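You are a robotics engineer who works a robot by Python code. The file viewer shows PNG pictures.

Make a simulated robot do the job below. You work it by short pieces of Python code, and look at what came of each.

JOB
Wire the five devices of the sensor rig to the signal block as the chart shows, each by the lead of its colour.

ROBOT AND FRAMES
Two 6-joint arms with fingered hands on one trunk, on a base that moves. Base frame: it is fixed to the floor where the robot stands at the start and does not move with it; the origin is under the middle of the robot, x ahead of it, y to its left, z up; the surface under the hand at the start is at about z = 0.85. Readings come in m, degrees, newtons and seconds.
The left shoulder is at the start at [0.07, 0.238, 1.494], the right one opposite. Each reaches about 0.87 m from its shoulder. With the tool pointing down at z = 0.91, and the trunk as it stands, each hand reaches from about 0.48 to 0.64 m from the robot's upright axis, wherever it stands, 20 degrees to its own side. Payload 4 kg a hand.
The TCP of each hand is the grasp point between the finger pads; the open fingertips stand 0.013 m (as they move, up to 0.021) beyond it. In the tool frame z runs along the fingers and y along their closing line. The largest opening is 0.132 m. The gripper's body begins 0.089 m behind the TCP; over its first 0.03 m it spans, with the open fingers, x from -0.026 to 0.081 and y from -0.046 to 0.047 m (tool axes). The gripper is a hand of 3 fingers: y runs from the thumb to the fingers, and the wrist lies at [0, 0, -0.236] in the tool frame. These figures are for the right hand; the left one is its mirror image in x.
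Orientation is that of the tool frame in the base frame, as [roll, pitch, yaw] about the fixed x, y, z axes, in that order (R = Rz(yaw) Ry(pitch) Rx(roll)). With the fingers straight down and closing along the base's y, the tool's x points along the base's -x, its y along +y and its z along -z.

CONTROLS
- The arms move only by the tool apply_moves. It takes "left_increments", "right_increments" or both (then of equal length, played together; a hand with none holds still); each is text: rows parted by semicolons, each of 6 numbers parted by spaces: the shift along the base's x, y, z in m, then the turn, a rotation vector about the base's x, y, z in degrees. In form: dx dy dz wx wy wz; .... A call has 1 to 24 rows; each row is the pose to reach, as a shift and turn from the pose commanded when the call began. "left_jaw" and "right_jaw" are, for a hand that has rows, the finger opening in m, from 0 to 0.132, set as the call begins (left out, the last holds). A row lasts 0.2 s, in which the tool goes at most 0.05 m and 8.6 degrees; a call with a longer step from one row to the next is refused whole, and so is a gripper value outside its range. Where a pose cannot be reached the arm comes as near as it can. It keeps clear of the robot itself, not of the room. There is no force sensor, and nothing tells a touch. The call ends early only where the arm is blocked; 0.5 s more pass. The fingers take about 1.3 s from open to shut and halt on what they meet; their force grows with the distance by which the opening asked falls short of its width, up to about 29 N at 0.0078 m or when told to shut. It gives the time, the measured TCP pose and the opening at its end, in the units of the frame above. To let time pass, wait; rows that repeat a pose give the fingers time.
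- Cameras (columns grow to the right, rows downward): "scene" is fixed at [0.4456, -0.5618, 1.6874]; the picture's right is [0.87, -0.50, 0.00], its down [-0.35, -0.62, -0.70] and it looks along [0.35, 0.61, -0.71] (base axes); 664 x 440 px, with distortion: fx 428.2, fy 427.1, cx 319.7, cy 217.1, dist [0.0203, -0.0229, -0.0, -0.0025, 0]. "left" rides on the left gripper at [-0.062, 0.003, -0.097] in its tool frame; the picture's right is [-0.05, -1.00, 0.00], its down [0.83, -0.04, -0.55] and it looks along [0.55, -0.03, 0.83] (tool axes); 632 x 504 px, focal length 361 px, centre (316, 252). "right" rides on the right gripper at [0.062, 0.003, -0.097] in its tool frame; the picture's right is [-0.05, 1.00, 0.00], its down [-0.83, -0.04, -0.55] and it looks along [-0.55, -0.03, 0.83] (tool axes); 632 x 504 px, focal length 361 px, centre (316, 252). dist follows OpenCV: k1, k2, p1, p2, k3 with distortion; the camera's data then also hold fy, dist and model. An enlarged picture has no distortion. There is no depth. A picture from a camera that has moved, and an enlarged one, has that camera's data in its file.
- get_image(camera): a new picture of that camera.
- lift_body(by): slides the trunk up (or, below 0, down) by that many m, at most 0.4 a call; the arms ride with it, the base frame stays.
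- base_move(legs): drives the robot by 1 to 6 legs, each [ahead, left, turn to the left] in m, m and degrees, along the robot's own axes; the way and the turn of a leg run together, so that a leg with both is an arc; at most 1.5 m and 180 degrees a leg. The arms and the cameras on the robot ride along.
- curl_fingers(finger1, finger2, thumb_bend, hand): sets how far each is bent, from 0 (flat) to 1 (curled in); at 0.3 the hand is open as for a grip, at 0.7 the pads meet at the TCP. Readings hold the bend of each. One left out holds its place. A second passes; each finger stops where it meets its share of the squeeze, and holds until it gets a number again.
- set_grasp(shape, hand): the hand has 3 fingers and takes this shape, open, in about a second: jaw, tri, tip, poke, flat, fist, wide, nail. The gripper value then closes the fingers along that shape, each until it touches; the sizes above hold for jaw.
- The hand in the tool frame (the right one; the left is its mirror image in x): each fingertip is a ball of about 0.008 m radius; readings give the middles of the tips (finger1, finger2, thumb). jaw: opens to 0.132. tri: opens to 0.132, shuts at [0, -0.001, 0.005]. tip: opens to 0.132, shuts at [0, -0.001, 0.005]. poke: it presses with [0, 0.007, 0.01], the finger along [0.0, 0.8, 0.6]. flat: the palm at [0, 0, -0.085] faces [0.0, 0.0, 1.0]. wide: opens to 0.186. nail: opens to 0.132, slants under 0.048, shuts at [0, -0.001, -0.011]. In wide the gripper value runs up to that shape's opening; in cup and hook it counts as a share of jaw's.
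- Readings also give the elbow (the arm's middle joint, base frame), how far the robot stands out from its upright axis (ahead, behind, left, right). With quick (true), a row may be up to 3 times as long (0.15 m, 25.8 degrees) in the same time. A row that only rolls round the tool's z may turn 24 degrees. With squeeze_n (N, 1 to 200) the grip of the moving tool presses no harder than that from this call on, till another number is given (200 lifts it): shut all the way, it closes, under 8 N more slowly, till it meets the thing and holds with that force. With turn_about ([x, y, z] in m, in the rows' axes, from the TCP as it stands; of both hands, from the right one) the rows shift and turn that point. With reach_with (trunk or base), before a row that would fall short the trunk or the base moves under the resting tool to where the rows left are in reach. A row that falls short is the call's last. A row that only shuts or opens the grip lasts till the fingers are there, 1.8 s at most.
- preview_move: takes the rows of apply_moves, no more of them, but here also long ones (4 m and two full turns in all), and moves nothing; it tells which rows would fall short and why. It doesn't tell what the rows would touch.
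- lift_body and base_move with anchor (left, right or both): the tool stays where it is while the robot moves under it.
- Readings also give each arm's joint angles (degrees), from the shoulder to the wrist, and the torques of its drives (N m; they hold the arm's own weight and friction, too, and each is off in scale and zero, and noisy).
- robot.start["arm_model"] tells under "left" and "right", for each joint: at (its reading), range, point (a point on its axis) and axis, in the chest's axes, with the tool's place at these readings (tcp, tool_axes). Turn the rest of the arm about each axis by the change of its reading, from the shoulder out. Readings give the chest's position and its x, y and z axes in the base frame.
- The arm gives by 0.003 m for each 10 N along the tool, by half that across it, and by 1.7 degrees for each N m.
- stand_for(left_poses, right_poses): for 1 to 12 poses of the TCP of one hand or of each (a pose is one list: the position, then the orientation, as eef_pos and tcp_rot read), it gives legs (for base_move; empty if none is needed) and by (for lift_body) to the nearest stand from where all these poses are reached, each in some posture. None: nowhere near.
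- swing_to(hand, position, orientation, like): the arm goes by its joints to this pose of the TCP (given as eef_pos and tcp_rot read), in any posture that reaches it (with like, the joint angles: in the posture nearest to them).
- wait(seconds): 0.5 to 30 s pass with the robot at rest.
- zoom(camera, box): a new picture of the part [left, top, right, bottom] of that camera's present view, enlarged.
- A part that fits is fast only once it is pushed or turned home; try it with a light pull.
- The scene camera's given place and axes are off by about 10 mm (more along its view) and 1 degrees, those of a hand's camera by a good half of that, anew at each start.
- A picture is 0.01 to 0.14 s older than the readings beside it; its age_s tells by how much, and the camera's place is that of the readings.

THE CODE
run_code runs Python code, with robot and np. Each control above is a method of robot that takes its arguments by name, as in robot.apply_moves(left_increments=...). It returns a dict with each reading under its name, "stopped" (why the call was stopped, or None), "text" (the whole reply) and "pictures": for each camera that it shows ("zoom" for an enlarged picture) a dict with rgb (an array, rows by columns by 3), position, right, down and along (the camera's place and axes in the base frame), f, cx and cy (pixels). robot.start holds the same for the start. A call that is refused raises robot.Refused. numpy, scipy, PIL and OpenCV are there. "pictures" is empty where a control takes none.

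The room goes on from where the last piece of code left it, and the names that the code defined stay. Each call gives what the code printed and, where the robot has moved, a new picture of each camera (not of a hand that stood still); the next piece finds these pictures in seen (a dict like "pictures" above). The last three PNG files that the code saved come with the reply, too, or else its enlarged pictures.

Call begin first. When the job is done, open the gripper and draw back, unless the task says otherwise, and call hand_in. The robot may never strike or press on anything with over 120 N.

Request:
begin()

```text
The code runs in /workdir/runs/start0.
time: 0.0
left_eef_pos: [0.5478, 0.238, 1.0887]
left_tcp_rot: [179.9, -0.1, 179.9]
left_opening: 0.1319
left_shape: jaw
left_bend: [0.3, 0.3, 0.3]
left_fingertips: [[-0.012, 0.0752, 0.0048], [0.0125, 0.0735, 0.0051], [-0.0001, -0.0757, 0.004]]
left_joint angles: [27.5, 0.0, 0.0, 86.9, 0.0, -114.3, 90.0]
left_joint torques: [14.19, 0.22, -0.07, 5.67, 0.09, -0.01, 0.16]
left_elbow: [0.2441, 0.2375, 1.2246]
right_eef_pos: [0.5909, -0.1892, 1.1245]
right_tcp_rot: [-180.0, 0.0, 180.0]
right_opening: 0.1319
right_shape: jaw
right_bend: [0.3, 0.3, 0.3]
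right_fingertips: [[0.0117, 0.074, 0.0049], [-0.0119, 0.074, 0.0052], [0.0, -0.0747, 0.004]]
right_joint angles: [37.5, -6.6, 0.0, 76.6, -5.7, -114.0, -88.3]
right_joint torques: [15.27, -2.32, -0.97, 6.27, -0.06, 0.12, 0.09]
right_elbow: [0.2877, -0.2024, 1.2598]
trunk travel left (down, up): [-0.94, 0.0]
robot x, y, heading: [0.0008, -0.0008, -0.3]
stands out: [0.635, 0.235, 0.321, 0.298]
chest position: [0.0035, 0.0001, 1.493]
chest axes: [[1.0, 0.0, -0.0031], [0.0, 1.0, -0.0002], [0.0031, 0.0002, 1.0]]
at 0 s; pictures: scene, right, left
```

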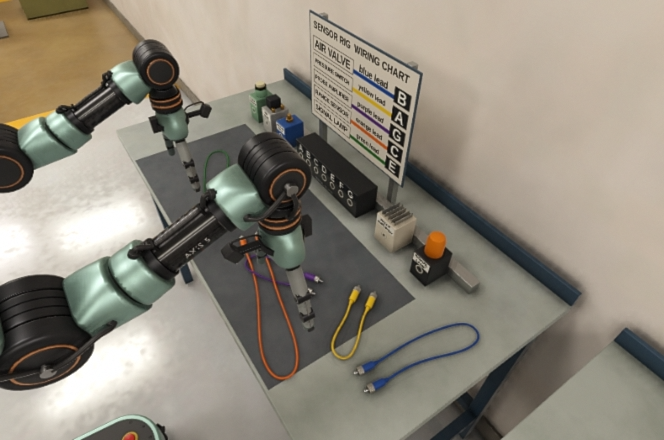

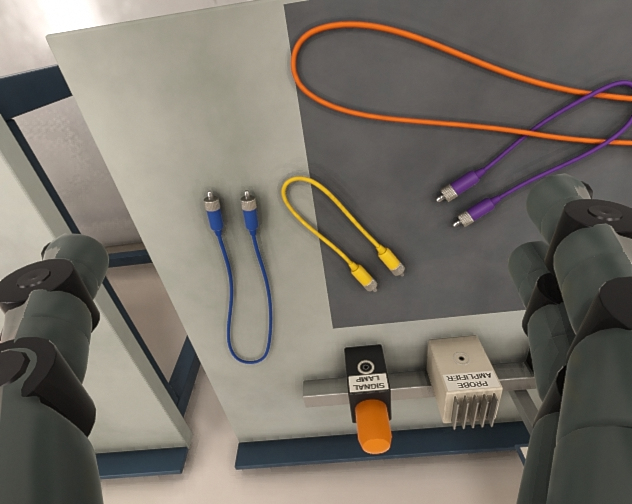

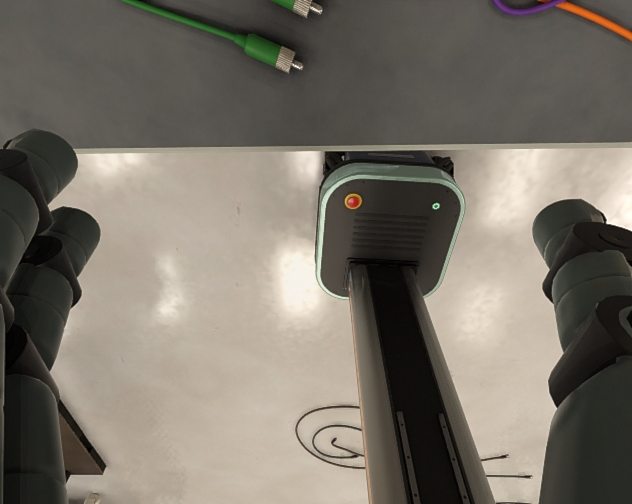

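```python
import json
print(robot.start.keys())
print(json.dumps(robot.start['arm_model'],default=str))
for k,v in robot.start['pictures'].items():
    print(k,{a:b for a,b in v.items() if a!='rgb'})
from PIL import Image
def save(p,name):
    Image.fromarray(np.asarray(p['rgb']).astype('uint8')).save(name)
for i,box in enumerate([[290,0,440,200],[230,70,390,220],[350,190,490,300]]):
    r=robot.zoom(camera='scene',box=box)
    p=r['pictures']['zoom']
    print({a:b for a,b in p.items() if a!='rgb'}, p['rgb'].shape)
    save(p,f'z{i}.png')
```

```text
dict_keys(['stopped', 'text', 'time', 'left_eef_pos', 'left_tcp_rot', 'left_opening', 'left_shape', 'left_bend', 'left_fingertips', 'left_joint angles', 'left_joint torques', 'left_elbow', 'right_eef_pos', 'right_tcp_rot', 'right_opening', 'right_shape', 'right_bend', 'right_fingertips', 'right_joint angles', 'right_joint torques', 'right_elbow', 'trunk travel left (down, up)', 'robot x, y, heading', 'stands out', 'chest position', 'chest axes', 'pictures', 'arm_model'])
{"left": {"at": [27.51, -0.01, 0.0, 86.91, -0.02, -114.3, 90.0], "range": [[-66.0, 170.0], [-23.0, 147.0], [0.0, 0.0], [2.0, 144.0], [-164.0, 164.0], [-115.0, 115.0], [-172.0, 172.0]], "point": [[0.0653, 0.1676, 0.0007], [0.0653, 0.2374, 0.0007], [0.11, 0.2374, -0.0845], [0.2408, 0.2374, -0.2692], [0.345, 0.2374, -0.2544], [0.5401, 0.2374, -0.1651], [0.5404, 0.2374, -0.2201]], "axis": [[0.0, -1.0, -0.0002], [0.8855, -0.0001, 0.4647], [0.0, 0.0, 0.0], [-0.0001, -1.0, 0.0], [-0.9093, 0.0001, -0.4162], [0.0, -1.0, -0.0002], [-0.0052, -0.0002, 1.0]], "slides": [false, false, false, false, false, false, false], "tcp": [0.5413, 0.2374, -0.4015], "tool_axes": [[-1.0, 0.0, -0.0052], [0.0, 1.0, 0.0002], [0.0052, 0.0002, -1.0]]}, "right": {"at": [37.48, -6.61, 0.0,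 76.6, -5.74, -114.01, -88.28], "range": [[-66.0, 170.0], [-23.0, 147.0], [0.0, 0.0], [2.0, 144.0], [-164.0, 164.0], [-115.0, 115.0], [-172.0, 172.0]], "point": [[0.0653, -0.1681, 0.0006], [0.0653, -0.2379, 0.0006], [0.1237, -0.2269, -0.075], [0.2836, -0.201, -0.2332], [0.3877, -0.195, -0.2187], [0.5831, -0.1893, -0.1303], [0.5834, -0.1893, -0.1853]], "axis": [[0.0, -1.0, -0.0002], [-0.7917, 0.0001, -0.611], [0.0, 0.0, 0.0], [0.0703, -0.9933, -0.0912], [0.9108, 0.0266, 0.412], [0.0293, -0.9996, -0.0002], [0.0055, 0.0003, -1.0]], "slides": [false, false, false, false, false, false, false], "tcp": [0.5844, -0.1892, -0.3667], "tool_axes": [[-1.0, 0.0007, -0.0055], [0.0007, 1.0, 0.0003], [0.0055, 0.0003, -1.0]]}}
scene {'position': array([ 0.4456, -0.5618,  1.6874]), 'right': array([ 0.8684, -0.4959,  0.    ]), 'down': array([-0.3526, -0.6174, -0.7032]), 'along': array([ 0.3488,  0.6106, -0.711 ]), 'f': 428.2, 'cx': 319.7, 'cy': 217.1, 'fy': 427.1, 'dist': array([ 0.0203, -0.0229, -0.    , -0.0025,  0.    ]), 'model': 'radial', 'age_s': 0.109}
right {'position': array([ 0.5289, -0.1849,  1.2203]), 'right': array([ 0.0532,  0.9986, -0.0017]), 'down': array([ 0.8301, -0.0433,  0.5559]), 'along': array([ 0.555 , -0.0309, -0.8312]), 'f': 361.0, 'cx': 316.0, 'cy': 252.0, 'age_s': 0.05}
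left {'position': array([0.6085, 0.2414, 1.1861]), 'right': array([ 5.260e-02, -9.986e-01,  4.000e-04]), 'down': array([-0.8294, -0.0435,  0.5571]), 'along': array([-0.5563, -0.0296, -0.8305]), 'f': 361.0, 'cx': 316.0, 'cy': 252.0, 'age_s': 0.047}
{'position': array([ 0.4456, -0.5618,  1.6874]), 'right': array([ 0.8684, -0.4959,  0.    ]), 'down': array([-0.3526, -0.6174, -0.7032]), 'along': array([ 0.3488,  0.6106, -0.711 ]), 'f': 943.4, 'cx': 232.0, 'cy': 478.2, 'age_s': 0.109} (441, 664, 3)
{'position': array([ 0.4456, -0.5618,  1.6874]), 'right': array([ 0.8684, -0.4959,  0.    ]), 'down': array([-0.3526, -0.6174, -0.7032]), 'along': array([ 0.3488,  0.6106, -0.711 ]), 'f': 1255.8, 'cx': 360.0, 'cy': 431.8, 'age_s': 0.109} (441, 664, 3)
{'position': array([ 0.4456, -0.5618,  1.6874]), 'right': array([ 0.8684, -0.4959,  0.    ]), 'down': array([-0.3526, -0.6174, -0.7032]), 'along': array([ 0.3488,  0.6106, -0.711 ]), 'f': 1711.3, 'cx': -69.2, 'cy': 108.4, 'age_s': 0.109} (441, 664, 3)
at 0 s; pictures: z0.png, z1.png, z2.png
```

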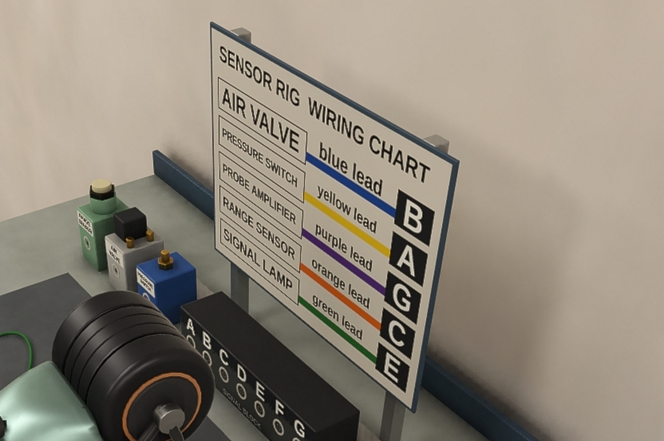

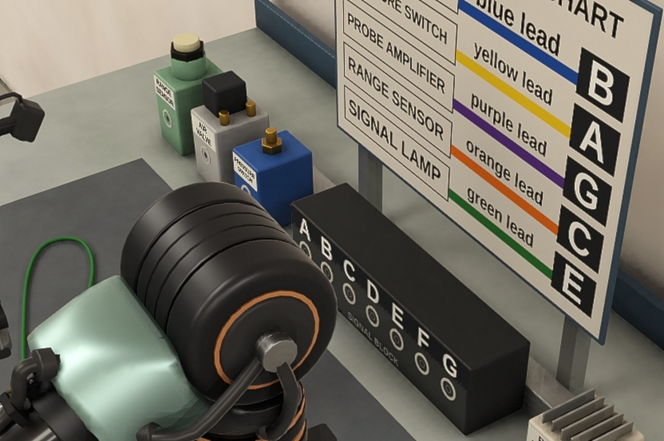

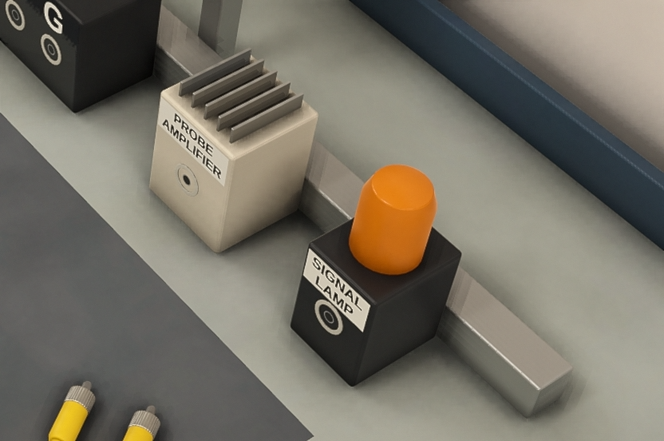

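```python
import cv2
from scipy.spatial.transform import Rotation as Rot
def Z(cam,box,name):
    r=robot.zoom(camera=cam,box=box); p=r['pictures']['zoom']; save(p,name); return p
a=Z('left',[210,0,340,100],'z0.png')
b=Z('right',[180,170,290,260],'z1.png')
c=Z('right',[330,325,510,460],'z2.png')
```

```text
at 0 s; pictures: z0.png, z1.png, z2.png
```

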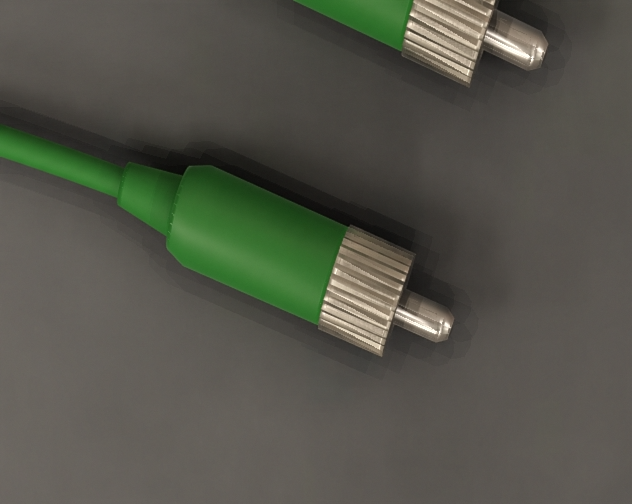

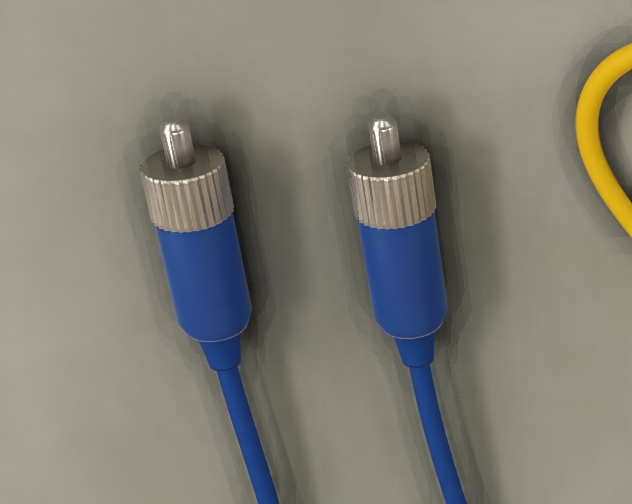

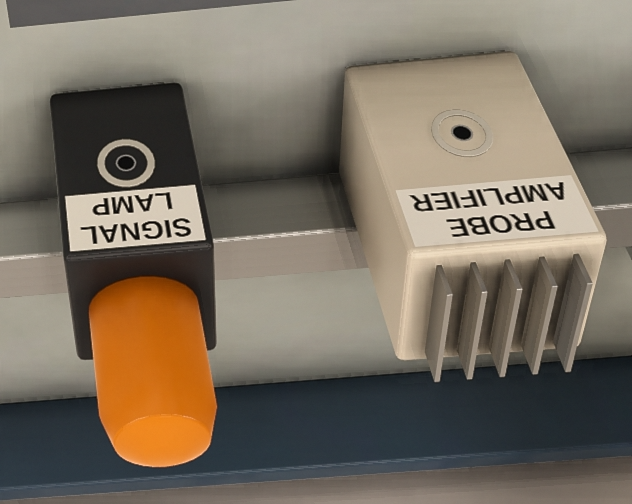

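```python
import time, pickle
def RR(rpy): return Rot.from_euler('xyz',rpy,degrees=True).as_matrix()
def rpy(R): return Rot.from_matrix(R).as_euler('xyz',degrees=True)
def ray(p,u,v):
    if 'dist' in p:
        K=np.array([[p['f'],0,p['cx']],[0,p['fy'],p['cy']],[0,0,1]])
        x,y=cv2.undistortPoints(np.array([[[u,v]]],float),K,np.array(p['dist'])).ravel()
    else:
        x=(u-p['cx'])/p['f']; y=(v-p['cy'])/p['f']
    d=p['along']+x*p['right']+y*p['down']
    return np.array(p['position']),d/np.linalg.norm(d)
def onz(p,u,v,z):
    o,d=ray(p,u,v); return o+d*(z-o[2])/d[2]
def tri(rays):
    A=np.zeros((3,3));b=np.zeros(3)
    for o,d in rays:
        M=np.eye(3)-np.outer(d,d);A+=M;b+=M@o
    X=np.linalg.solve(A,b)
    return X,[np.linalg.norm(np.cross(X-o,d)) for o,d in rays]
np.set_printoptions(precision=4,suppress=True,linewidth=160)
S=robot.start['pictures']
print('lamp',tri([ray(S['scene'],420,270),ray(S['right'],366,368)]))
print('amp',tri([ray(S['scene'],384.3,234.5),ray(S['right'],461,358)]))
print('blue tip',tri([ray(S['scene'],363,392),ray(S['right'],210,192)]))
for n,(u,v) in dict(tabcorner=(47,35),matc=(285,4),matc2=(333,328)).items(): print(n,onz(S['right'],u,v,0.85))
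for n,(u,v) in dict(e1=(80,150),e2=(630,143),g=(302,67)).items(): print(n,onz(S['left'],u,v,0.85))
for n,(u,v) in dict(e1=(117,131),e2=(285,80),blockc=(356,216),rs=(255,122)).items(): print(n,onz(S['scene'],u,v,0.85))
print(onz(S['left'],390,165,0.25),onz(S['left'],390,152,0.1))
r=robot.get_image(camera='right'); print(r.keys()); print(r['text'])
```

```text
lamp (array([ 0.9625, -0.1367,  0.8778]), [np.float64(0.0011459842753689363), np.float64(0.001145984275368984)])
amp (array([0.9613, 0.0037, 0.8679]), [np.float64(0.0001695617425033248), np.float64(0.00016956174250320352)])
blue tip (array([ 0.686 , -0.3076,  0.8625]), [np.float64(0.0014397410240925557), np.float64(0.0014397410240926775)])
tabcorner [ 0.5341 -0.4232  0.85  ]
matc [ 0.5228 -0.2114  0.85  ]
matc2 [ 0.9085 -0.1813  0.85  ]
e1 [0.4873 0.4576 0.85  ]
e2 [ 0.5209 -0.0566  0.85  ]
g [0.5684 0.2509 0.85  ]
e1 [0.4624 0.8591 0.85  ]
e2 [1.1209 0.9004 0.85  ]
blockc [0.9455 0.1114 0.85  ]
rs [0.893  0.6797 0.85  ]
[0.2731 0.0242 0.25  ] [ 0.2602 -0.0037  0.1   ]
dict_keys(['stopped', 'text', 'taken', 'pictures'])
taken
at 0 s; pictures: none, as the robot has not moved
```

```python
st=dict(robot.start)
LOG=[]   # pictures with tool pose
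def upd(r):
    global st
    if 'right_eef_pos' in r:
        st=dict(st); st.update({k:v for k,v in r.items() if k not in('pictures',)})
    return r
def pose(h): return np.array(st[h+'_eef_pos'],float),RR(st[h+'_tcp_rot'])
def rows_to(p0,R0,wps,step=0.04,astep=7.5):
    rows=[];pc,Rc=p0,R0
    for p1,R1 in wps:
        rv=Rot.from_matrix(R1@Rc.T).as_rotvec()
        n=int(max(1,np.ceil(np.linalg.norm(p1-pc)/step-1e-9),np.ceil(np.degrees(np.linalg.norm(rv))/astep-1e-9)))
        for i in range(1,n+1):
            t=i/n
            p=pc+(p1-pc)*t; R=Rot.from_rotvec(rv*t).as_matrix()@Rc
            rows.append((p,R))
        pc,Rc=p1,R1
    return rows
def fmt(rows,p0,R0):
    return '; '.join(' '.join('%.5f'%x for x in list(p-p0)+list(Rot.from_matrix(R@R0.T).as_rotvec(degrees=True))) for p,R in rows)
def prev(h,p,R):
    p0,R0=pose(h)
    r=robot.preview_move(**{h+'_increments':fmt([(np.array(p,float),R)],p0,R0)})
    return r['text']
def Rz(a): return Rot.from_euler('z',a,degrees=True).as_matrix()
def Ry(a): return Rot.from_euler('y',a,degrees=True).as_matrix()
def Rx(a): return Rot.from_euler('x',a,degrees=True).as_matrix()
RD={'right':RR([180,0,180]),'left':RR([180,0,0])}
def ori(h,yaw=0,tilt=0,roll=0):
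    # camera behind the hand, looking toward heading yaw; tilt>0: fingers point forward
    return Rz(yaw)@Rx(roll)@Ry(-tilt)@RD[h]
print(ori('right',0,30)[:,2], ori('left',0,30)[:,2])
print(prev('right',[0.68,-0.15,1.15],ori('right',0,25)))
print(prev('left',[0.68,0.3,1.15],ori('left',0,25)))
print(robot.stand_for(right_poses=[[0.92,0.15,0.885]+list(rpy(ori('right',4,25)))])['text'])
print(robot.stand_for(right_poses=[[0.92,0.15,0.885]+list(rpy(ori('right',4,0)))])['text'])
```

```text
[ 0.5    0.    -0.866] [ 0.5   -0.    -0.866]
every row is in reach
right fingertips at the last pose, as now bent (base frame): [[0.67, -0.076, 1.14], [0.692, -0.076, 1.151], [0.681, -0.225, 1.146]]
every row is in reach
left fingertips at the last pose, as now bent (base frame): [[0.67, 0.226, 1.141], [0.692, 0.226, 1.152], [0.681, 0.375, 1.147]]
legs: [[0.3, 0.225, 0.0], [0.0, 0.0, 15.0]]
by: -0.1
legs: [[0.375, 0.375, 0.0]]
by: -0.2
at 0 s; pictures: scene
```

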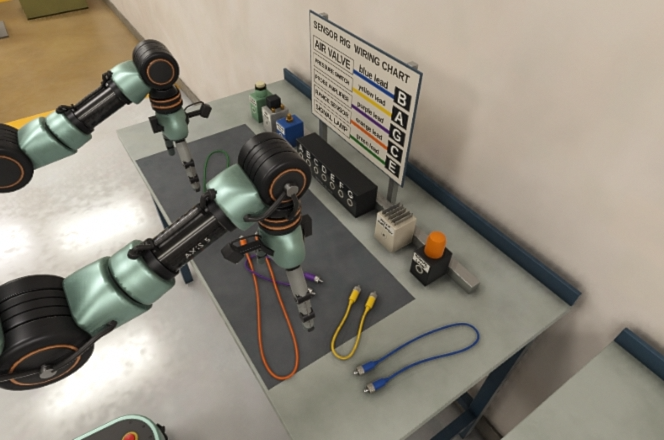

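```python
CMD={}
def cmdpose(h):
    return CMD[h] if h in CMD else pose(h)
def move(h,wps,jaw=None,step=0.04,astep=7.5,hold=0,verbose=True,**kw):
    if isinstance(wps,tuple): wps=[wps]
    wps=[(np.array(p,float),R) for p,R in wps]
    p0,R0=cmdpose(h)
    rows=rows_to(p0,R0,wps,step,astep)
    rows+= [rows[-1]]*hold
    r=None
    while rows:
        ch,rows=rows[:24],rows[24:]
        a={h+'_increments':fmt(ch,p0,R0)}; a.update(kw)
        if jaw is not None: a[h+'_jaw']=jaw
        r=upd(robot.apply_moves(**a))
        p0,R0=ch[-1]; CMD[h]=(p0,R0)
        pm,Rm=pose(h)
        e=pm-p0; ea=Rot.from_matrix(Rm@R0.T).as_rotvec(degrees=True)
        if r['stopped'] or np.linalg.norm(e)>0.006 or np.linalg.norm(ea)>3:
            print('!!',h,'stopped',r['stopped'],e,ea); print(r['text'][:400]); CMD.pop(h); break
    if verbose: print(h,'at',pm,'err mm',np.round(e*1000,1),'deg',np.round(ea,2),'open',st[h+'_opening'],'q',st[h+'_joint angles'])
    return r
def snap(h,box=None,name=None,tag=''):
    r=robot.get_image(camera=h) if box is None else robot.zoom(camera=h,box=[int(x) for x in box])
    p=dict(r['pictures'][h if box is None else 'zoom']); p['cam']=h; p['tag']=tag
    if h!='scene': p['tp'],p['tR']=pose(h)
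    p['base']=st['robot x, y, heading']
    LOG.append(p); p['id']=len(LOG)-1
    if name: save(p,name)
    return p
pl,Rl=pose('left')
r=move('left',[(pl+[0.03,0,0.03],Rz(90)@RD['left']),(pl+[0.06,0,0.04],RD['left']),([0.66,0.36,1.17],ori('left',0,15))])
r=move('right',([0.66,-0.05,1.17],ori('right',0,15)))
print(r.keys(), r['pictures'].keys())
```

```text
left at [0.6618 0.36   1.171 ] err mm [1.8 0.  1. ] deg [0.19 0.2  0.15] open 0.1319 q [43.1, 15.7, 0.0, 72.4, 14.0, -101.2, -94.9]
!! right stopped None [-0.0312 -0.062  -0.0176] [ 0.3     6.7997 -0.0395]
time: 9.0
left_eef_pos: [0.6619, 0.3595, 1.1709]
left_tcp_rot: [-179.8, -14.7, 0.1]
left_opening: 0.1319
left_shape: jaw
left_bend: [0.3, 0.3, 0.3]
left_fingertips: [[-0.012, 0.0752, 0.0048], [0.0125, 0.0735, 0.0051], [-0.0001, -0.0757, 0.004]]
left_joint angles: [43.1, 15.7, 0.0, 72.3, 13.9, -101.2, -94.8]
left_joint torques: [16.97, 4.09, -0.01, 5.87, 0.13, 0.17, 0.16]
left_elbow: [0.3006, 0.324
right at [ 0.6288 -0.112   1.1524] err mm [-31.2 -62.  -17.6] deg [ 0.3   6.8  -0.04] open 0.1319 q [40.7, -16.5, 0.0, 73.6, -14.3, -106.4, -85.0]
dict_keys(['stopped', 'text', 'time', 'left_eef_pos', 'left_tcp_rot', 'left_opening', 'left_shape', 'left_bend', 'left_fingertips', 'left_joint angles', 'left_joint torques', 'left_elbow', 'right_eef_pos', 'right_tcp_rot', 'right_opening', 'right_shape', 'right_bend', 'right_fingertips', 'right_joint angles', 'right_joint torques', 'right_elbow', 'right hand out of reach, approached as far as the arm can', "right joints allow a turn about the tool's z of", 'trunk travel left (down, up)', 'robot x, y, heading', 'stands out', 'chest position', 'chest axes', 'pictures']) dict_keys([])
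at 9 s; pictures: scene, right, left
```

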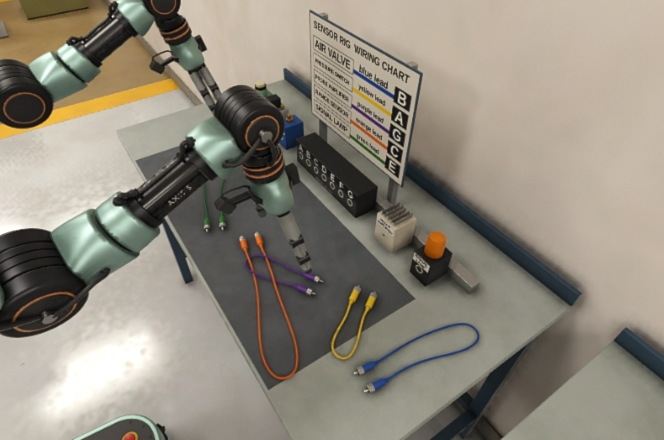

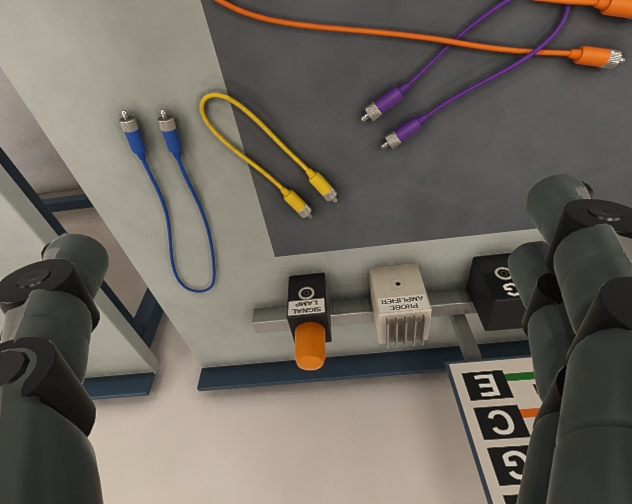

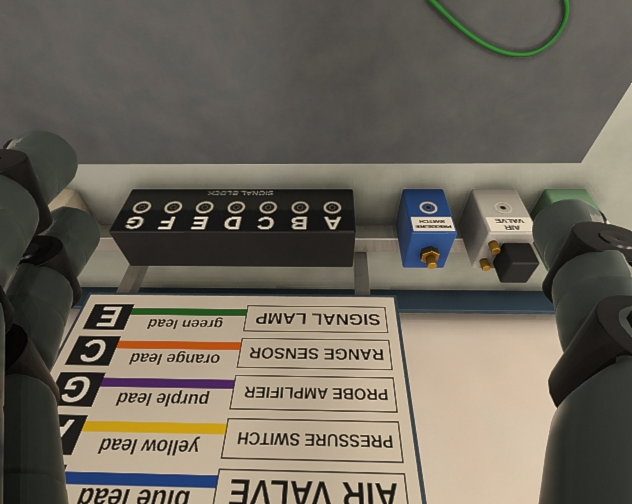

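```python
print(r['right hand out of reach, approached as far as the arm can'], r["right joints allow a turn about the tool's z of"])
print(r['text'][-900:])
L=snap('left'); Rr=snap('right'); Sc=snap('scene')
a=snap('left',[110,150,360,300],'z0.png')
b=snap('left',[380,150,620,300],'z1.png')
c=snap('scene',[240,70,400,230],'z2.png')
```

```text
row 3 (row 3: the arm would meet the robot's body; short by 0.007 m and 1.0 degrees) [250.0, -80.0]
eft_elbow: [0.3006, 0.3247, 1.2917]
right_eef_pos: [0.6288, -0.112, 1.1524]
right_tcp_rot: [179.7, 8.2, 179.9]
right_opening: 0.1319
right_shape: jaw
right_bend: [0.3, 0.3, 0.3]
right_fingertips: [[0.0117, 0.074, 0.0049], [-0.0119, 0.074, 0.0052], [0.0, -0.0747, 0.004]]
right_joint angles: [40.7, -16.5, 0.0, 73.6, -14.3, -106.4, -85.0]
right_joint torques: [15.41, -4.84, -0.87, 5.96, -0.14, 0.23, 0.08]
right_elbow: [0.2941, -0.1488, 1.2831]
right hand out of reach, approached as far as the arm can: row 3 (row 3: the arm would meet the robot's body; short by 0.007 m and 1.0 degrees)
right joints allow a turn about the tool's z of: [250.0, -80.0]
trunk travel left (down, up): [-0.94, 0.0]
robot x, y, heading: [0.0008, -0.0008, -0.3]
stands out: [0.684, 0.235, 0.445, 0.305]
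chest position: [0.0044, 0.0021, 1.4942]
chest axes: [[1.0, 0.0, -0.0034], [0.0, 1.0, -0.0007], [0.0034, 0.0007, 1.0]]
at 9 s; pictures: z0.png, z1.png, z2.png
```

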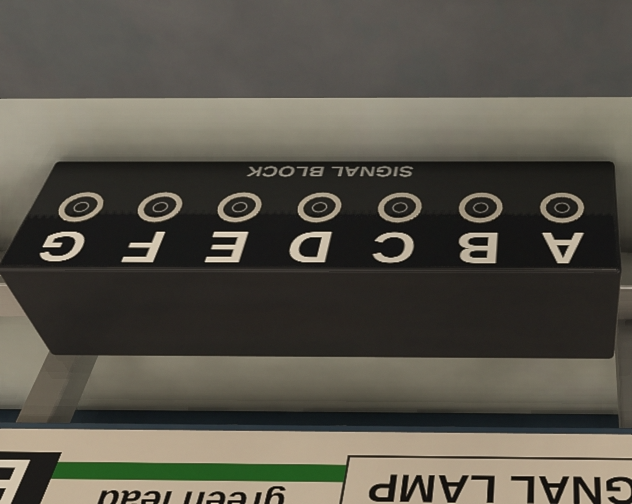

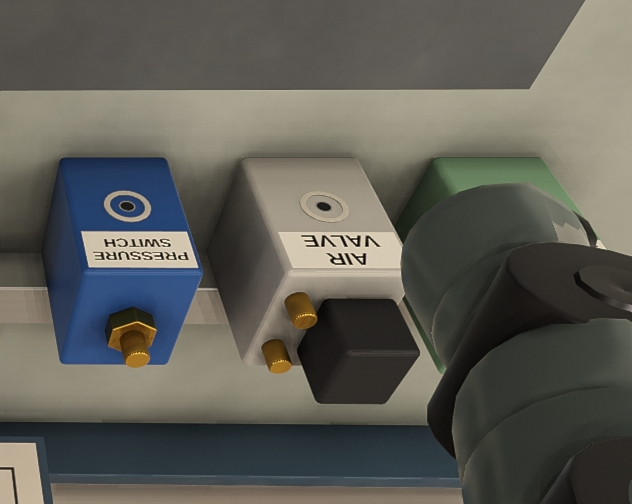

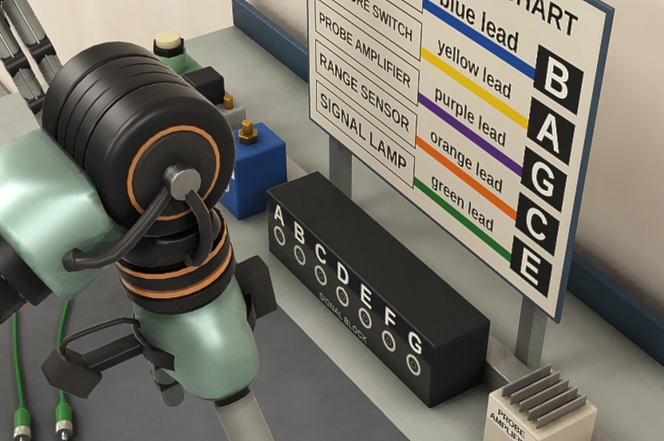

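```python
la=dict(G=(81,207),F=(160,207),E=(239,207),D=(319,207),C=(400,207),B=(481,207),A=(562,208))
sc=dict(A=(279,236),B=(300,255),C=(321,275),D=(343,296),E=(365,318),F=(389,341),G=(414,365))
for k in 'ABCDEFG': print(k,tri([ray(a,*la[k]),ray(c,*sc[k])]))
for (u,v) in [(128,206),(324,207)]: print(onz(b,u,v,0.885))
print(a['position'], a['tp']+a['tR']@np.array([-0.062,0.003,-0.097]), a['tR'].T@(a['position']-a['tp']), a['tR'].T@np.array([a['right'],a['down'],a['along']]).T)
print(Rr['tR'].T@(Rr['position']-Rr['tp']), Rr['tR'].T@np.array([Rr['right'],Rr['down'],Rr['along']]).T)
print({k:v for k,v in a.items() if k!='rgb'})
```

```text
A (array([0.9175, 0.3917, 0.873 ]), [np.float64(0.009039715072767138), np.float64(0.00903971507276735)])
B (array([0.9192, 0.347 , 0.8748]), [np.float64(0.010076107053372878), np.float64(0.010076107053372719)])
C (array([0.9204, 0.3026, 0.8771]), [np.float64(0.010473048485952942), np.float64(0.010473048485952685)])
D (array([0.9218, 0.2584, 0.879 ]), [np.float64(0.010823330469665682), np.float64(0.010823330469665883)])
E (array([0.9227, 0.2151, 0.8808]), [np.float64(0.010806967828944766), np.float64(0.010806967828944948)])
F (array([0.9249, 0.1721, 0.8816]), [np.float64(0.01103928204665471), np.float64(0.011039282046654518)])
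G (array([0.9271, 0.1291, 0.8824]), [np.float64(0.011260150627802784), np.float64(0.011260150627802851)])
[0.8876 0.516  0.885 ]
[0.8824 0.6143 0.885 ]
[0.5762 0.3552 1.25  ] [0.5773 0.356  1.249 ] [-0.0628  0.0038 -0.0983] [[-0.0487  0.8319  0.5529]
 [-0.9989 -0.0421 -0.0246]
 [ 0.0027 -0.5535  0.8329]]
[ 0.063   0.0048 -0.097 ] [[-0.0532 -0.8298 -0.5555]
 [ 0.9986 -0.0424 -0.0322]
 [ 0.0031 -0.5565  0.8309]]
{'position': array([0.5762, 0.3552, 1.25  ]), 'right': array([-0.049 ,  0.9988, -0.0116]), 'down': array([0.6641, 0.0413, 0.7466]), 'along': array([ 0.7461,  0.0288, -0.6652]), 'f': 912.6, 'cx': 520.8, 'cy': 320.3, 'age_s': 0.041, 'cam': 'left', 'tag': '', 'tp': array([0.6619, 0.3595, 1.1709]), 'tR': array([[ 0.9673,  0.0026,  0.2537],
       [ 0.0017, -1.    ,  0.0039],
       [ 0.2538, -0.0034, -0.9673]]), 'base': [0.0008, -0.0008, -0.3], 'id': 3}
at 9 s; pictures: none, as the robot has not moved
```

```python
from scipy.optimize import least_squares
AM=robot.start['arm_model']
def fk(h,q):
    m=AM[h]; R=np.eye(3); t=np.zeros(3)
    for i in range(7):
        ax=np.array(m['axis'][i]); 
        if np.linalg.norm(ax)<0.5: continue
        ax=ax/np.linalg.norm(ax); pt=np.array(m['point'][i])
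        Ri=Rot.from_rotvec(ax*np.radians(q[i]-m['at'][i])).as_matrix()
        t=t+R@(pt-Ri@pt); R=R@Ri
    return R@np.array(m['tcp'])+t, R@np.array(m['tool_axes']).T
def chest(): return np.array(st['chest position']),np.array(st['chest axes']).T
for h in('left','right'):
    p,R=fk(h,st[h+'_joint angles']); c,Rc=chest(); print(c+Rc@p,rpy(Rc@R),pose(h)[0],st[h+'_tcp_rot'])
IDX=[0,1,3,4,5,6]
def ik(h,p,R,base=None,cz=None,q0=None):
    if base is None: base=st['robot x, y, heading']
    if cz is None: cz=st['chest position'][2]
    Rb=Rz(base[2]); c=np.array([base[0],base[1],cz])+Rb@np.array([0.008,0,0])
    pl=Rb.T@(np.array(p)-c); Rl=Rb.T@R
    rg=np.array(AM[h]['range'])[IDX]
    def f(x):
        q=np.zeros(7);q[IDX]=x
        pp,RRr=fk(h,q); return np.r_[(pp-pl)*1000,Rot.from_matrix(RRr@Rl.T).as_rotvec(degrees=True)*5]
    best=None
    for q7 in ([-90,90] if q0 is None else [None]):
        x0=np.array([35,10,60,0,-85,q7],float) if q0 is None else np.clip(np.array(q0)[IDX],rg[:,0]+.1,rg[:,1]-.1)
        s=least_squares(f,x0,bounds=(rg[:,0],rg[:,1]))
        if best is None or s.cost<best.cost-1e-3: best=s
        if s.cost<1e-3: break
    return np.round(best.x,0),round(float(np.sqrt(2*best.cost)),1)
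for bx in (0.22,0.26,0.30):
  for cz in (1.49,1.35,1.25):
    print(bx,cz,ik('left',[0.90,0.3,0.885],ori('left',3,5),[bx,0.06,3],cz), ik('left',[0.68,0.3,0.865],ori('left',3,5),[bx,0.06,3],cz))
print('column',onz(S['left'],385,262,0.25),onz(S['left'],320,250,0.25),onz(S['left'],465,220,0.25))
for sh in ['tip','tri','nail','jaw']:
    r=upd(robot.set_grasp(shape=sh,hand='right'))
    r=move('right',pose('right'),jaw=0.016,hold=2,verbose=False)
    print(sh,st['right_opening'],st['right_bend'],st['right_fingertips'])
    snap('right',None,f's_{sh}.png')
im=np.hstack([np.array(Image.open(f's_{s}.png')) for s in ['tip','nail','jaw']]); Image.fromarray(im).save('o.png')
import os
for s in ['tip','tri','nail','jaw']: os.remove(f's_{s}.png')
```

```text
[0.6573 0.3604 1.1726] [-179.8994  -14.754     0.0492] [0.6619 0.3595 1.1709] [-179.8, -14.7, 0.1]
[ 0.6243 -0.1107  1.1534] [179.8149   8.4434 179.8587] [ 0.6288 -0.112   1.1524] [179.7, 8.2, 179.9]
0.22 1.49 (array([ 51.,  -3.,  11.,  -2., -52., -87.]), 55.0) (array([  7.,  -3.,  74.,  -3., -76., -89.]), 0.0)
0.22 1.35 (array([ 63.,  -3.,  11.,  -2., -69., -87.]), 2.0) (array([   7.,   -4.,  100.,   -4., -102.,  -91.]), 0.0)
0.22 1.25 (array([ 56.,  -3.,  44.,  -2., -95., -88.]), 0.0) (array([  11.,   -7.,  112.,   -8., -115.,  -93.]), 17.5)
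0.26 1.49 (array([ 50.,  -3.,  11.,  -2., -53., -87.]), 26.5) (array([ -0.,  -3.,  83.,  -3., -78., -90.]), 0.0)
0.26 1.35 (array([ 43.,  -3.,  49.,  -3., -87., -88.]), 0.0) (array([  -0.,   -5.,  108.,   -5., -103.,  -91.]), 0.0)
0.26 1.25 (array([  45.,   -4.,   63.,   -3., -104.,  -88.]), 0.0) (array([   3.,   -9.,  121.,  -11., -115.,  -96.]), 22.7)
0.3 1.49 (array([ 45.,  -3.,  19.,  -2., -59., -87.]), 0.0) (array([ -8.,  -3.,  90.,  -3., -78., -90.]), 0.0)
0.3 1.35 (array([ 33.,  -4.,  65.,  -3., -94., -89.]), 0.0) (array([  -7.,   -5.,  116.,   -5., -103.,  -92.]), 0.0)
0.3 1.25 (array([  37.,   -4.,   77.,   -4., -110.,  -89.]), 0.0) (array([  -4.,  -13.,  129.,  -16., -115., -100.]), 23.5)
column [-0.0453 -0.0132  0.25  ] [-0.0104  0.196   0.25  ] [ 0.1179 -0.2246  0.25  ]
tip 0.0156 [0.65, 0.65, 0.65] [[0.0127, 0.0162, 0.0057], [-0.0122, 0.0161, 0.0053], [0.0005, -0.017, 0.0041]]
tri 0.0152 [0.65, 0.65, 0.66] [[0.0118, 0.0154, 0.006], [-0.0123, 0.0159, 0.0055], [-0.0003, -0.0167, 0.0036]]
nail 0.0166 [0.71, 0.71, 0.55] [[0.0122, 0.0163, -0.0112], [-0.0117, 0.0161, -0.0108], [0.0002, -0.0169, -0.0117]]
jaw 0.0166 [0.66, 0.66, 0.65] [[0.0116, 0.0142, 0.0051], [-0.0125, 0.0149, 0.0049], [0.0001, -0.0167, 0.0035]]
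at 25 s; pictures: scene, right, o.png
```

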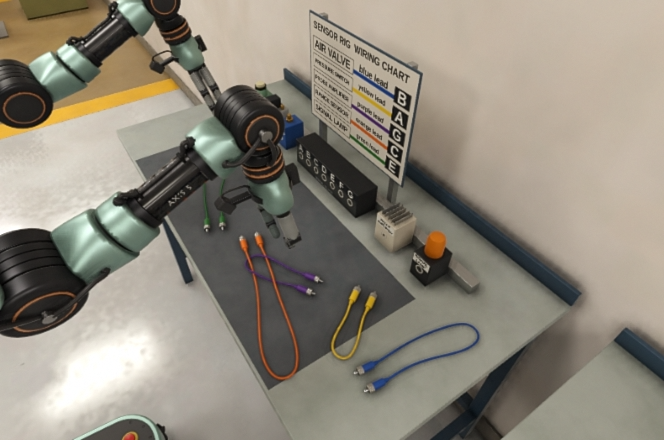

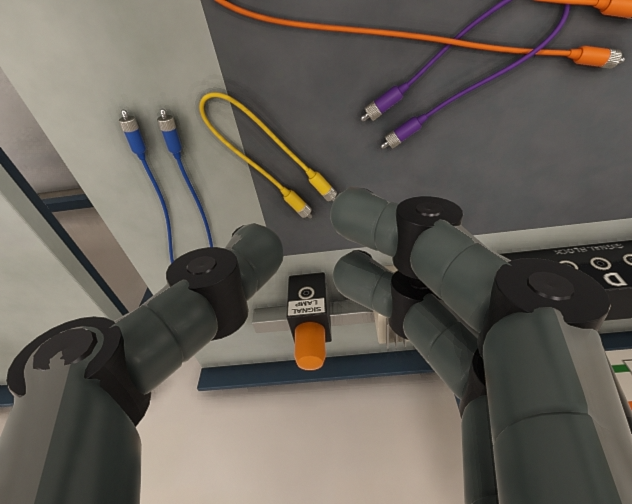

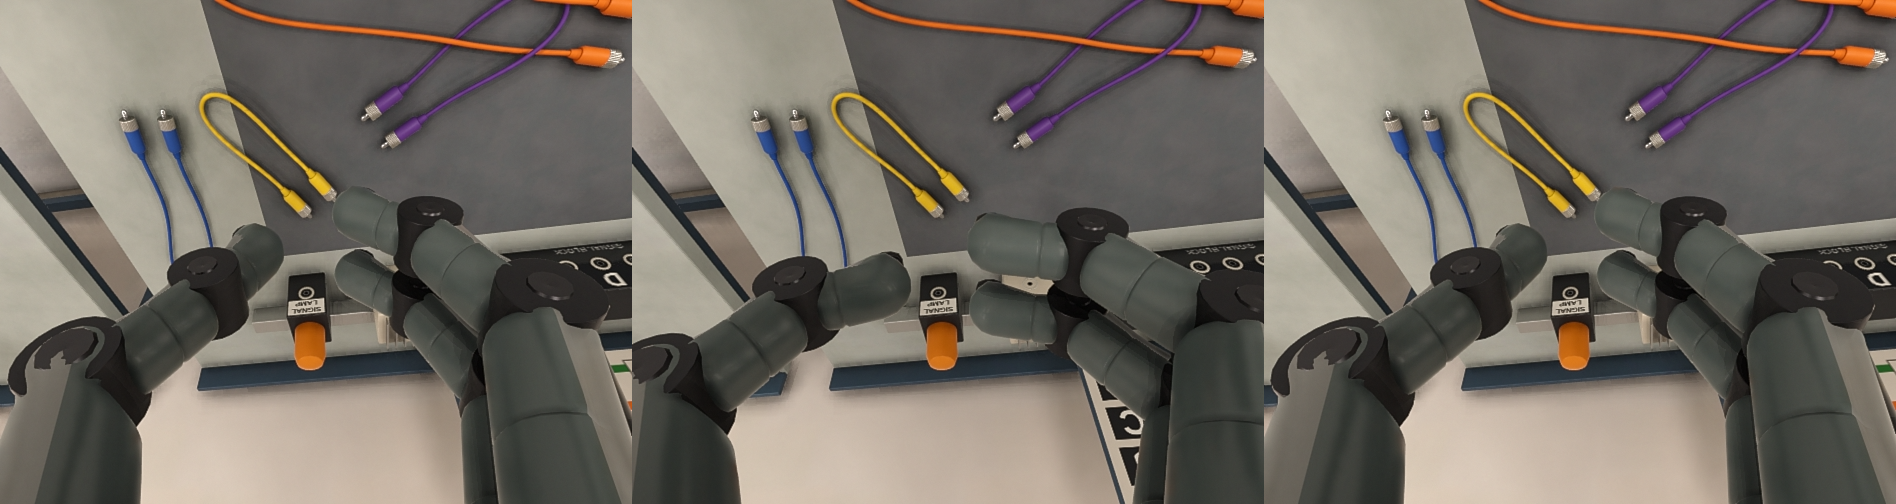

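```python
def basepose(): return np.array(st['robot x, y, heading'],float)
def homepose(h,x=0.52,y=0.27,dz=-0.36,tilt=15):
    b=basepose(); s=1 if h=='left' else -1
    p=np.array([b[0],b[1],st['chest position'][2]])+Rz(b[2])@np.array([x,s*y,dz])
    return p,ori(h,b[2],tilt)
for h in('left','right'):
    print(ik(h,*homepose(h)))
def goto_base(x,y,hd,**kw):
    b=basepose()
    d=Rz(-b[2])@np.array([x-b[0],y-b[1],0]); legs=[]
    if np.linalg.norm(d)>0.002: legs.append([float(d[0]),float(d[1]),0.0])
    if abs(hd-b[2])>0.3: legs.append([0.0,0.0,float(hd-b[2])])
    r=upd(robot.base_move(legs=legs,**kw)); CMD.clear()
    print('base',r['stopped'],st['robot x, y, heading'],st['chest position'])
    return r
def lift(by,**kw):
    r=upd(robot.lift_body(by=by,**kw)); CMD.clear(); print('lift',r['stopped'],st['chest position']); return r
move('right',homepose('right'),jaw=0.06)
move('left',homepose('left'),jaw=0.10)
goto_base(0.22,0.10,3)
print(st['stands out'])
```

```text
(array([  16.,    8.,  111.,    9., -112.,  -87.]), 0.0)
(array([  16.,    8.,  111.,    8., -112.,  -87.]), 0.0)
right at [ 0.5176 -0.272   1.1318] err mm [-1.8  1.5 -2.4] deg [-0.29  0.   -0.18] open 0.0597 q [15.2, 8.3, 0.0, 111.6, 8.5, -111.4, -86.5]
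left at [0.5177 0.2662 1.1335] err mm [-4.5 -0.3 -1.1] deg [0.19 0.2  0.45] open 0.0968 q [15.9, 7.1, 0.0, 111.3, 7.5, -112.2, -87.3]
base None [0.2181, 0.0971, 3.4] [0.2215, 0.1014, 1.4931]
[0.541, 0.27, 0.344, 0.345]
at 31 s; pictures: scene, right, left
```

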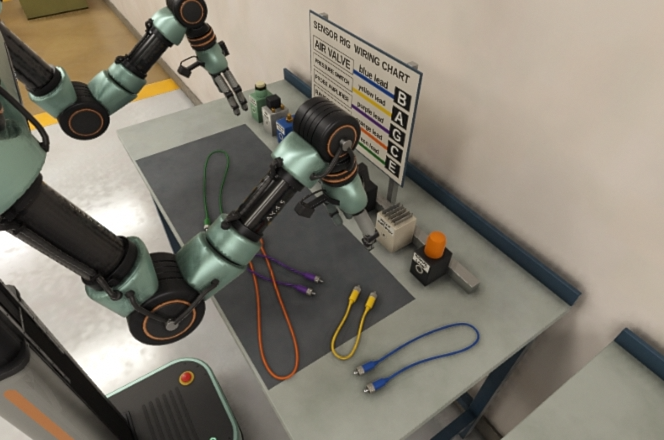

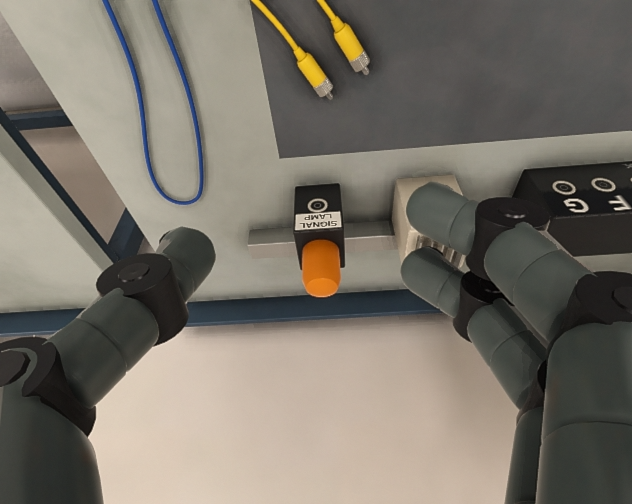

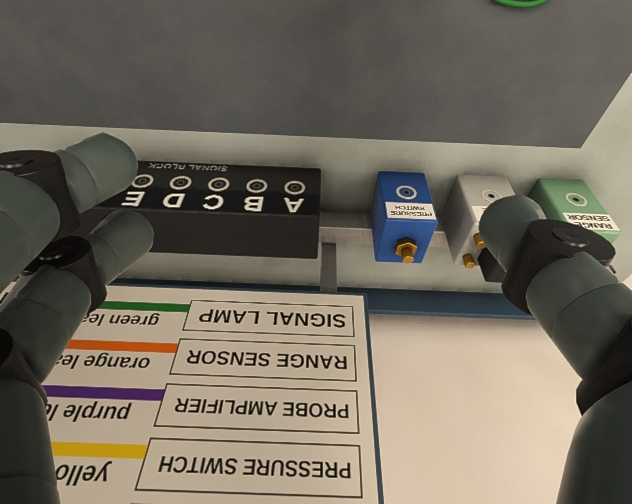

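```python
lift(-0.13)
move('left',([0.79,0.33,0.97],ori('left',3,20)),jaw=0.132)
def proj(p,X):
    X=np.asarray(X,float); d=X-p['position']
    z=d@p['along']
    return np.stack([p['cx']+p['f']*(d@p['right'])/z,p['cy']+p['f']*(d@p['down'])/z],-1)
L=snap('left')
print(proj(L,[0.905,0.35,0.885]))
u,v=proj(L,[0.905,0.35,0.885])
z=snap('left',[u-53,v-42,u+53,v+42],'z0.png'); print(z['f'])
```

```text
lift None [0.2213, 0.1007, 1.3652]
left at [0.7905 0.3317 0.9711] err mm [0.5 1.7 1.1] deg [-0.01  0.2   0.1 ] open 0.132 q [20.1, -7.0, 0.0, 97.2, -7.0, -97.3, -90.9]
[327.9422 248.4719]
2152.3
at 35 s; pictures: scene, right, left, z0.png
```

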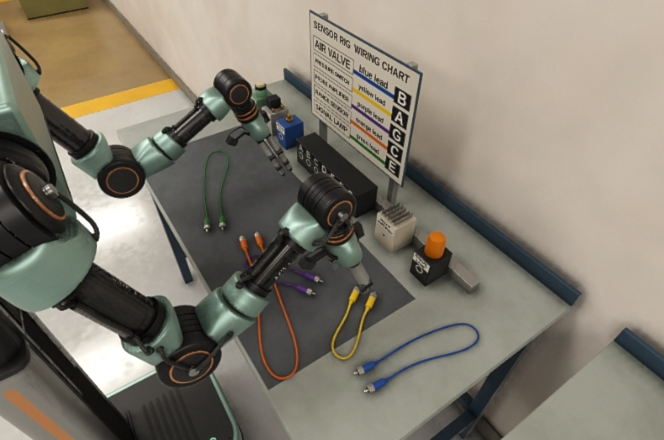

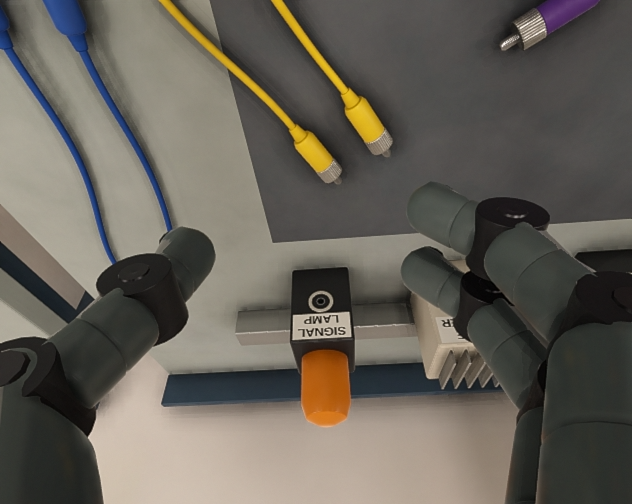

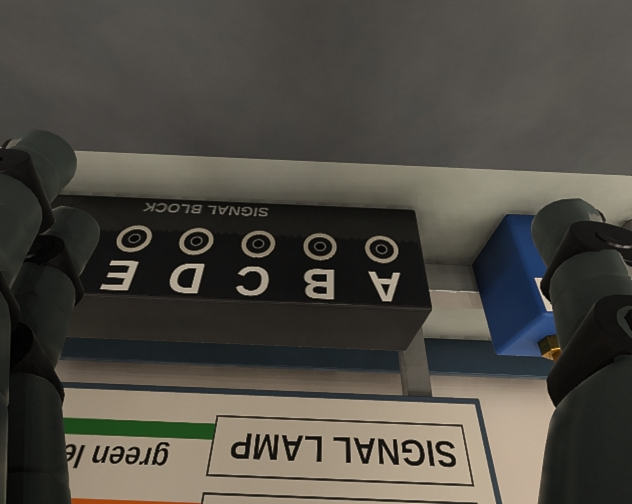

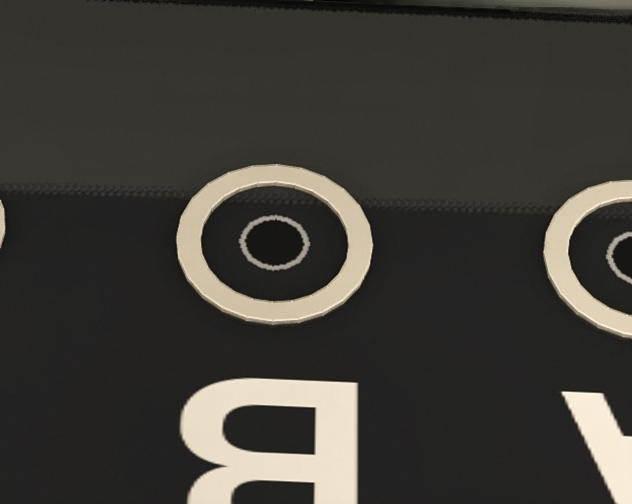

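```python
from scipy.ndimage import map_coordinates, gaussian_filter, gaussian_filter1d
FYAW=1.5
def face_axes(yaw=None):
    yaw=FYAW if yaw is None else yaw
    return Rz(yaw)@np.array([1.,0,0]),Rz(yaw)@np.array([0,1.,0]),np.array([0,0,1.])
def gray(p): return np.asarray(p['rgb'],float).mean(2)
def samp(g,uv,order=1): return map_coordinates(g,[uv[...,1],uv[...,0]],order=order,mode='nearest')
RO,RI=0.0115,0.0087
def find_ring(p,X,search=0.012,ro=None,ri=None,dbg=False):
    ro=ro or RO; ri=ri or RI
    n,e1,e2=face_axes(); g=gaussian_filter(gray(p),0.7); X=np.array(X,float)
    res=0.0003; N=int((search+0.016)/res); a=np.arange(-N,N+1)*res
    A,B=np.meshgrid(a,a); rect=samp(g,proj(p,X+A[...,None]*e1+B[...,None]*e2)).astype('float32')
    best=None
    for s in (0.92,0.96,1,1.04,1.08):
        M=int(0.0145/res); t=np.arange(-M,M+1)*res; r=np.hypot(*np.meshgrid(t,t))/s
        T=((r<ro)&(r>ri)).astype('float32')-0.5*(r<0.003)
        cc=cv2.matchTemplate(rect,gaussian_filter(T,1).astype('float32'),cv2.TM_CCOEFF_NORMED); j,i=np.unravel_index(cc.argmax(),cc.shape)
        if best is None or cc.max()>best[0]: best=(cc.max(),a[i+M],a[j+M],s)
    score,c1,c2,s=best; X=X+c1*e1+c2*e2
    th=np.linspace(0,2*np.pi,90,endpoint=False); D=np.cos(th)[:,None]*e1+np.sin(th)[:,None]*e2
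    for it in range(2):
        rr=np.arange(ri*s-0.0015,ro*s+0.0015,0.00004)
        pr=samp(g,proj(p,X+rr[None,:,None]*D[:,None,:])); d=gaussian_filter1d(pr,3,axis=1,order=1)
        mid=len(rr)//2
        r_in=rr[d[:,:mid].argmax(1)]; r_out=rr[mid+d[:,mid:].argmin(1)]
        rm=(r_in+r_out)/2; w=r_out-r_in
        good=np.abs(w-np.median(w))<0.0005
        Am=np.c_[np.ones(90),np.cos(th),np.sin(th),np.cos(2*th),np.sin(2*th)]
        for k in range(4):
            if good.sum()<20: return None
            co=np.linalg.lstsq(Am[good],rm[good],rcond=None)[0]; e=rm-Am@co
            good=good&(np.abs(e)<max(0.00012,2.5*e[good].std()))
        X=X+co[1]*e1+co[2]*e2; s=co[0]/((ro+ri)/2)
    return dict(X=X,uv=proj(p,X),score=score,r=co[0],rh=co[0]+co[3],w=np.median(w),n=int(good.sum()),rms=e[good].std(),ell=co[3:])
print(find_ring(z,[0.905,0.35,0.885]))
SK={k:np.array([0.905,0.342,0.885])+face_axes()[1]*(-0.042*(i-1)) for i,k in enumerate('ABCDEFG')}
for k in 'ABCDE': print(k,find_ring(L,SK[k]))
```

```text
{'X': array([0.9051, 0.3443, 0.8834]), 'uv': array([274.5407, 241.1323]), 'score': np.float32(0.93020403), 'r': np.float64(0.010426834849317923), 'rh': np.float64(0.01041952181288465), 'w': np.float64(0.003040000000000008), 'n': 88, 'rms': np.float64(6.201090973442985e-05), 'ell': array([-0.    , -0.0002])}
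A {'X': array([0.9038, 0.389 , 0.8823]), 'uv': array([381.2205, 248.5378]), 'score': np.float32(0.91819215), 'r': np.float64(0.01055251037497505), 'rh': np.float64(0.01053281003011801), 'w': np.float64(0.003500000000000009), 'n': 76, 'rms': np.float64(5.954798504907588e-05), 'ell': array([-0.    , -0.0002])}
B {'X': array([0.9049, 0.344 , 0.8833]), 'uv': array([319.6213, 245.8688]), 'score': np.float32(0.91807115), 'r': np.float64(0.010400615139814237), 'rh': np.float64(0.010355314079696594), 'w': np.float64(0.003460000000000009), 'n': 87, 'rms': np.float64(6.018173054316616e-05), 'ell': array([-0.    , -0.0002])}
C {'X': array([0.9061, 0.2998, 0.8842]), 'uv': array([257.8306, 243.2107]), 'score': np.float32(0.91374093), 'r': np.float64(0.010255442633897095), 'rh': np.float64(0.010153529483233876), 'w': np.float64(0.003460000000000009), 'n': 75, 'rms': np.float64(6.605799876417885e-05), 'ell': array([-0.0001, -0.0002])}
D {'X': array([0.9072, 0.2564, 0.885 ]), 'uv': array([195.9035, 240.5114]), 'score': np.float32(0.9228151), 'r': np.float64(0.01010868714720783), 'rh': np.float64(0.00999333398019862), 'w': np.float64(0.003380000000000009), 'n': 78, 'rms': np.float64(5.918651955338156e-05), 'ell': array([-0.0001, -0.0001])}
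E {'X': array([0.9084, 0.2139, 0.8859]), 'uv': array([133.8537, 237.8259]), 'score': np.float32(0.9280561), 'r': np.float64(0.009982023916806327), 'rh': np.float64(0.009832776291878753), 'w': np.float64(0.003380000000000009), 'n': 81, 'rms': np.float64(8.307141168164955e-05), 'ell': array([-0.0001, -0.0001])}
at 35 s; pictures: none, as the robot has not moved
```

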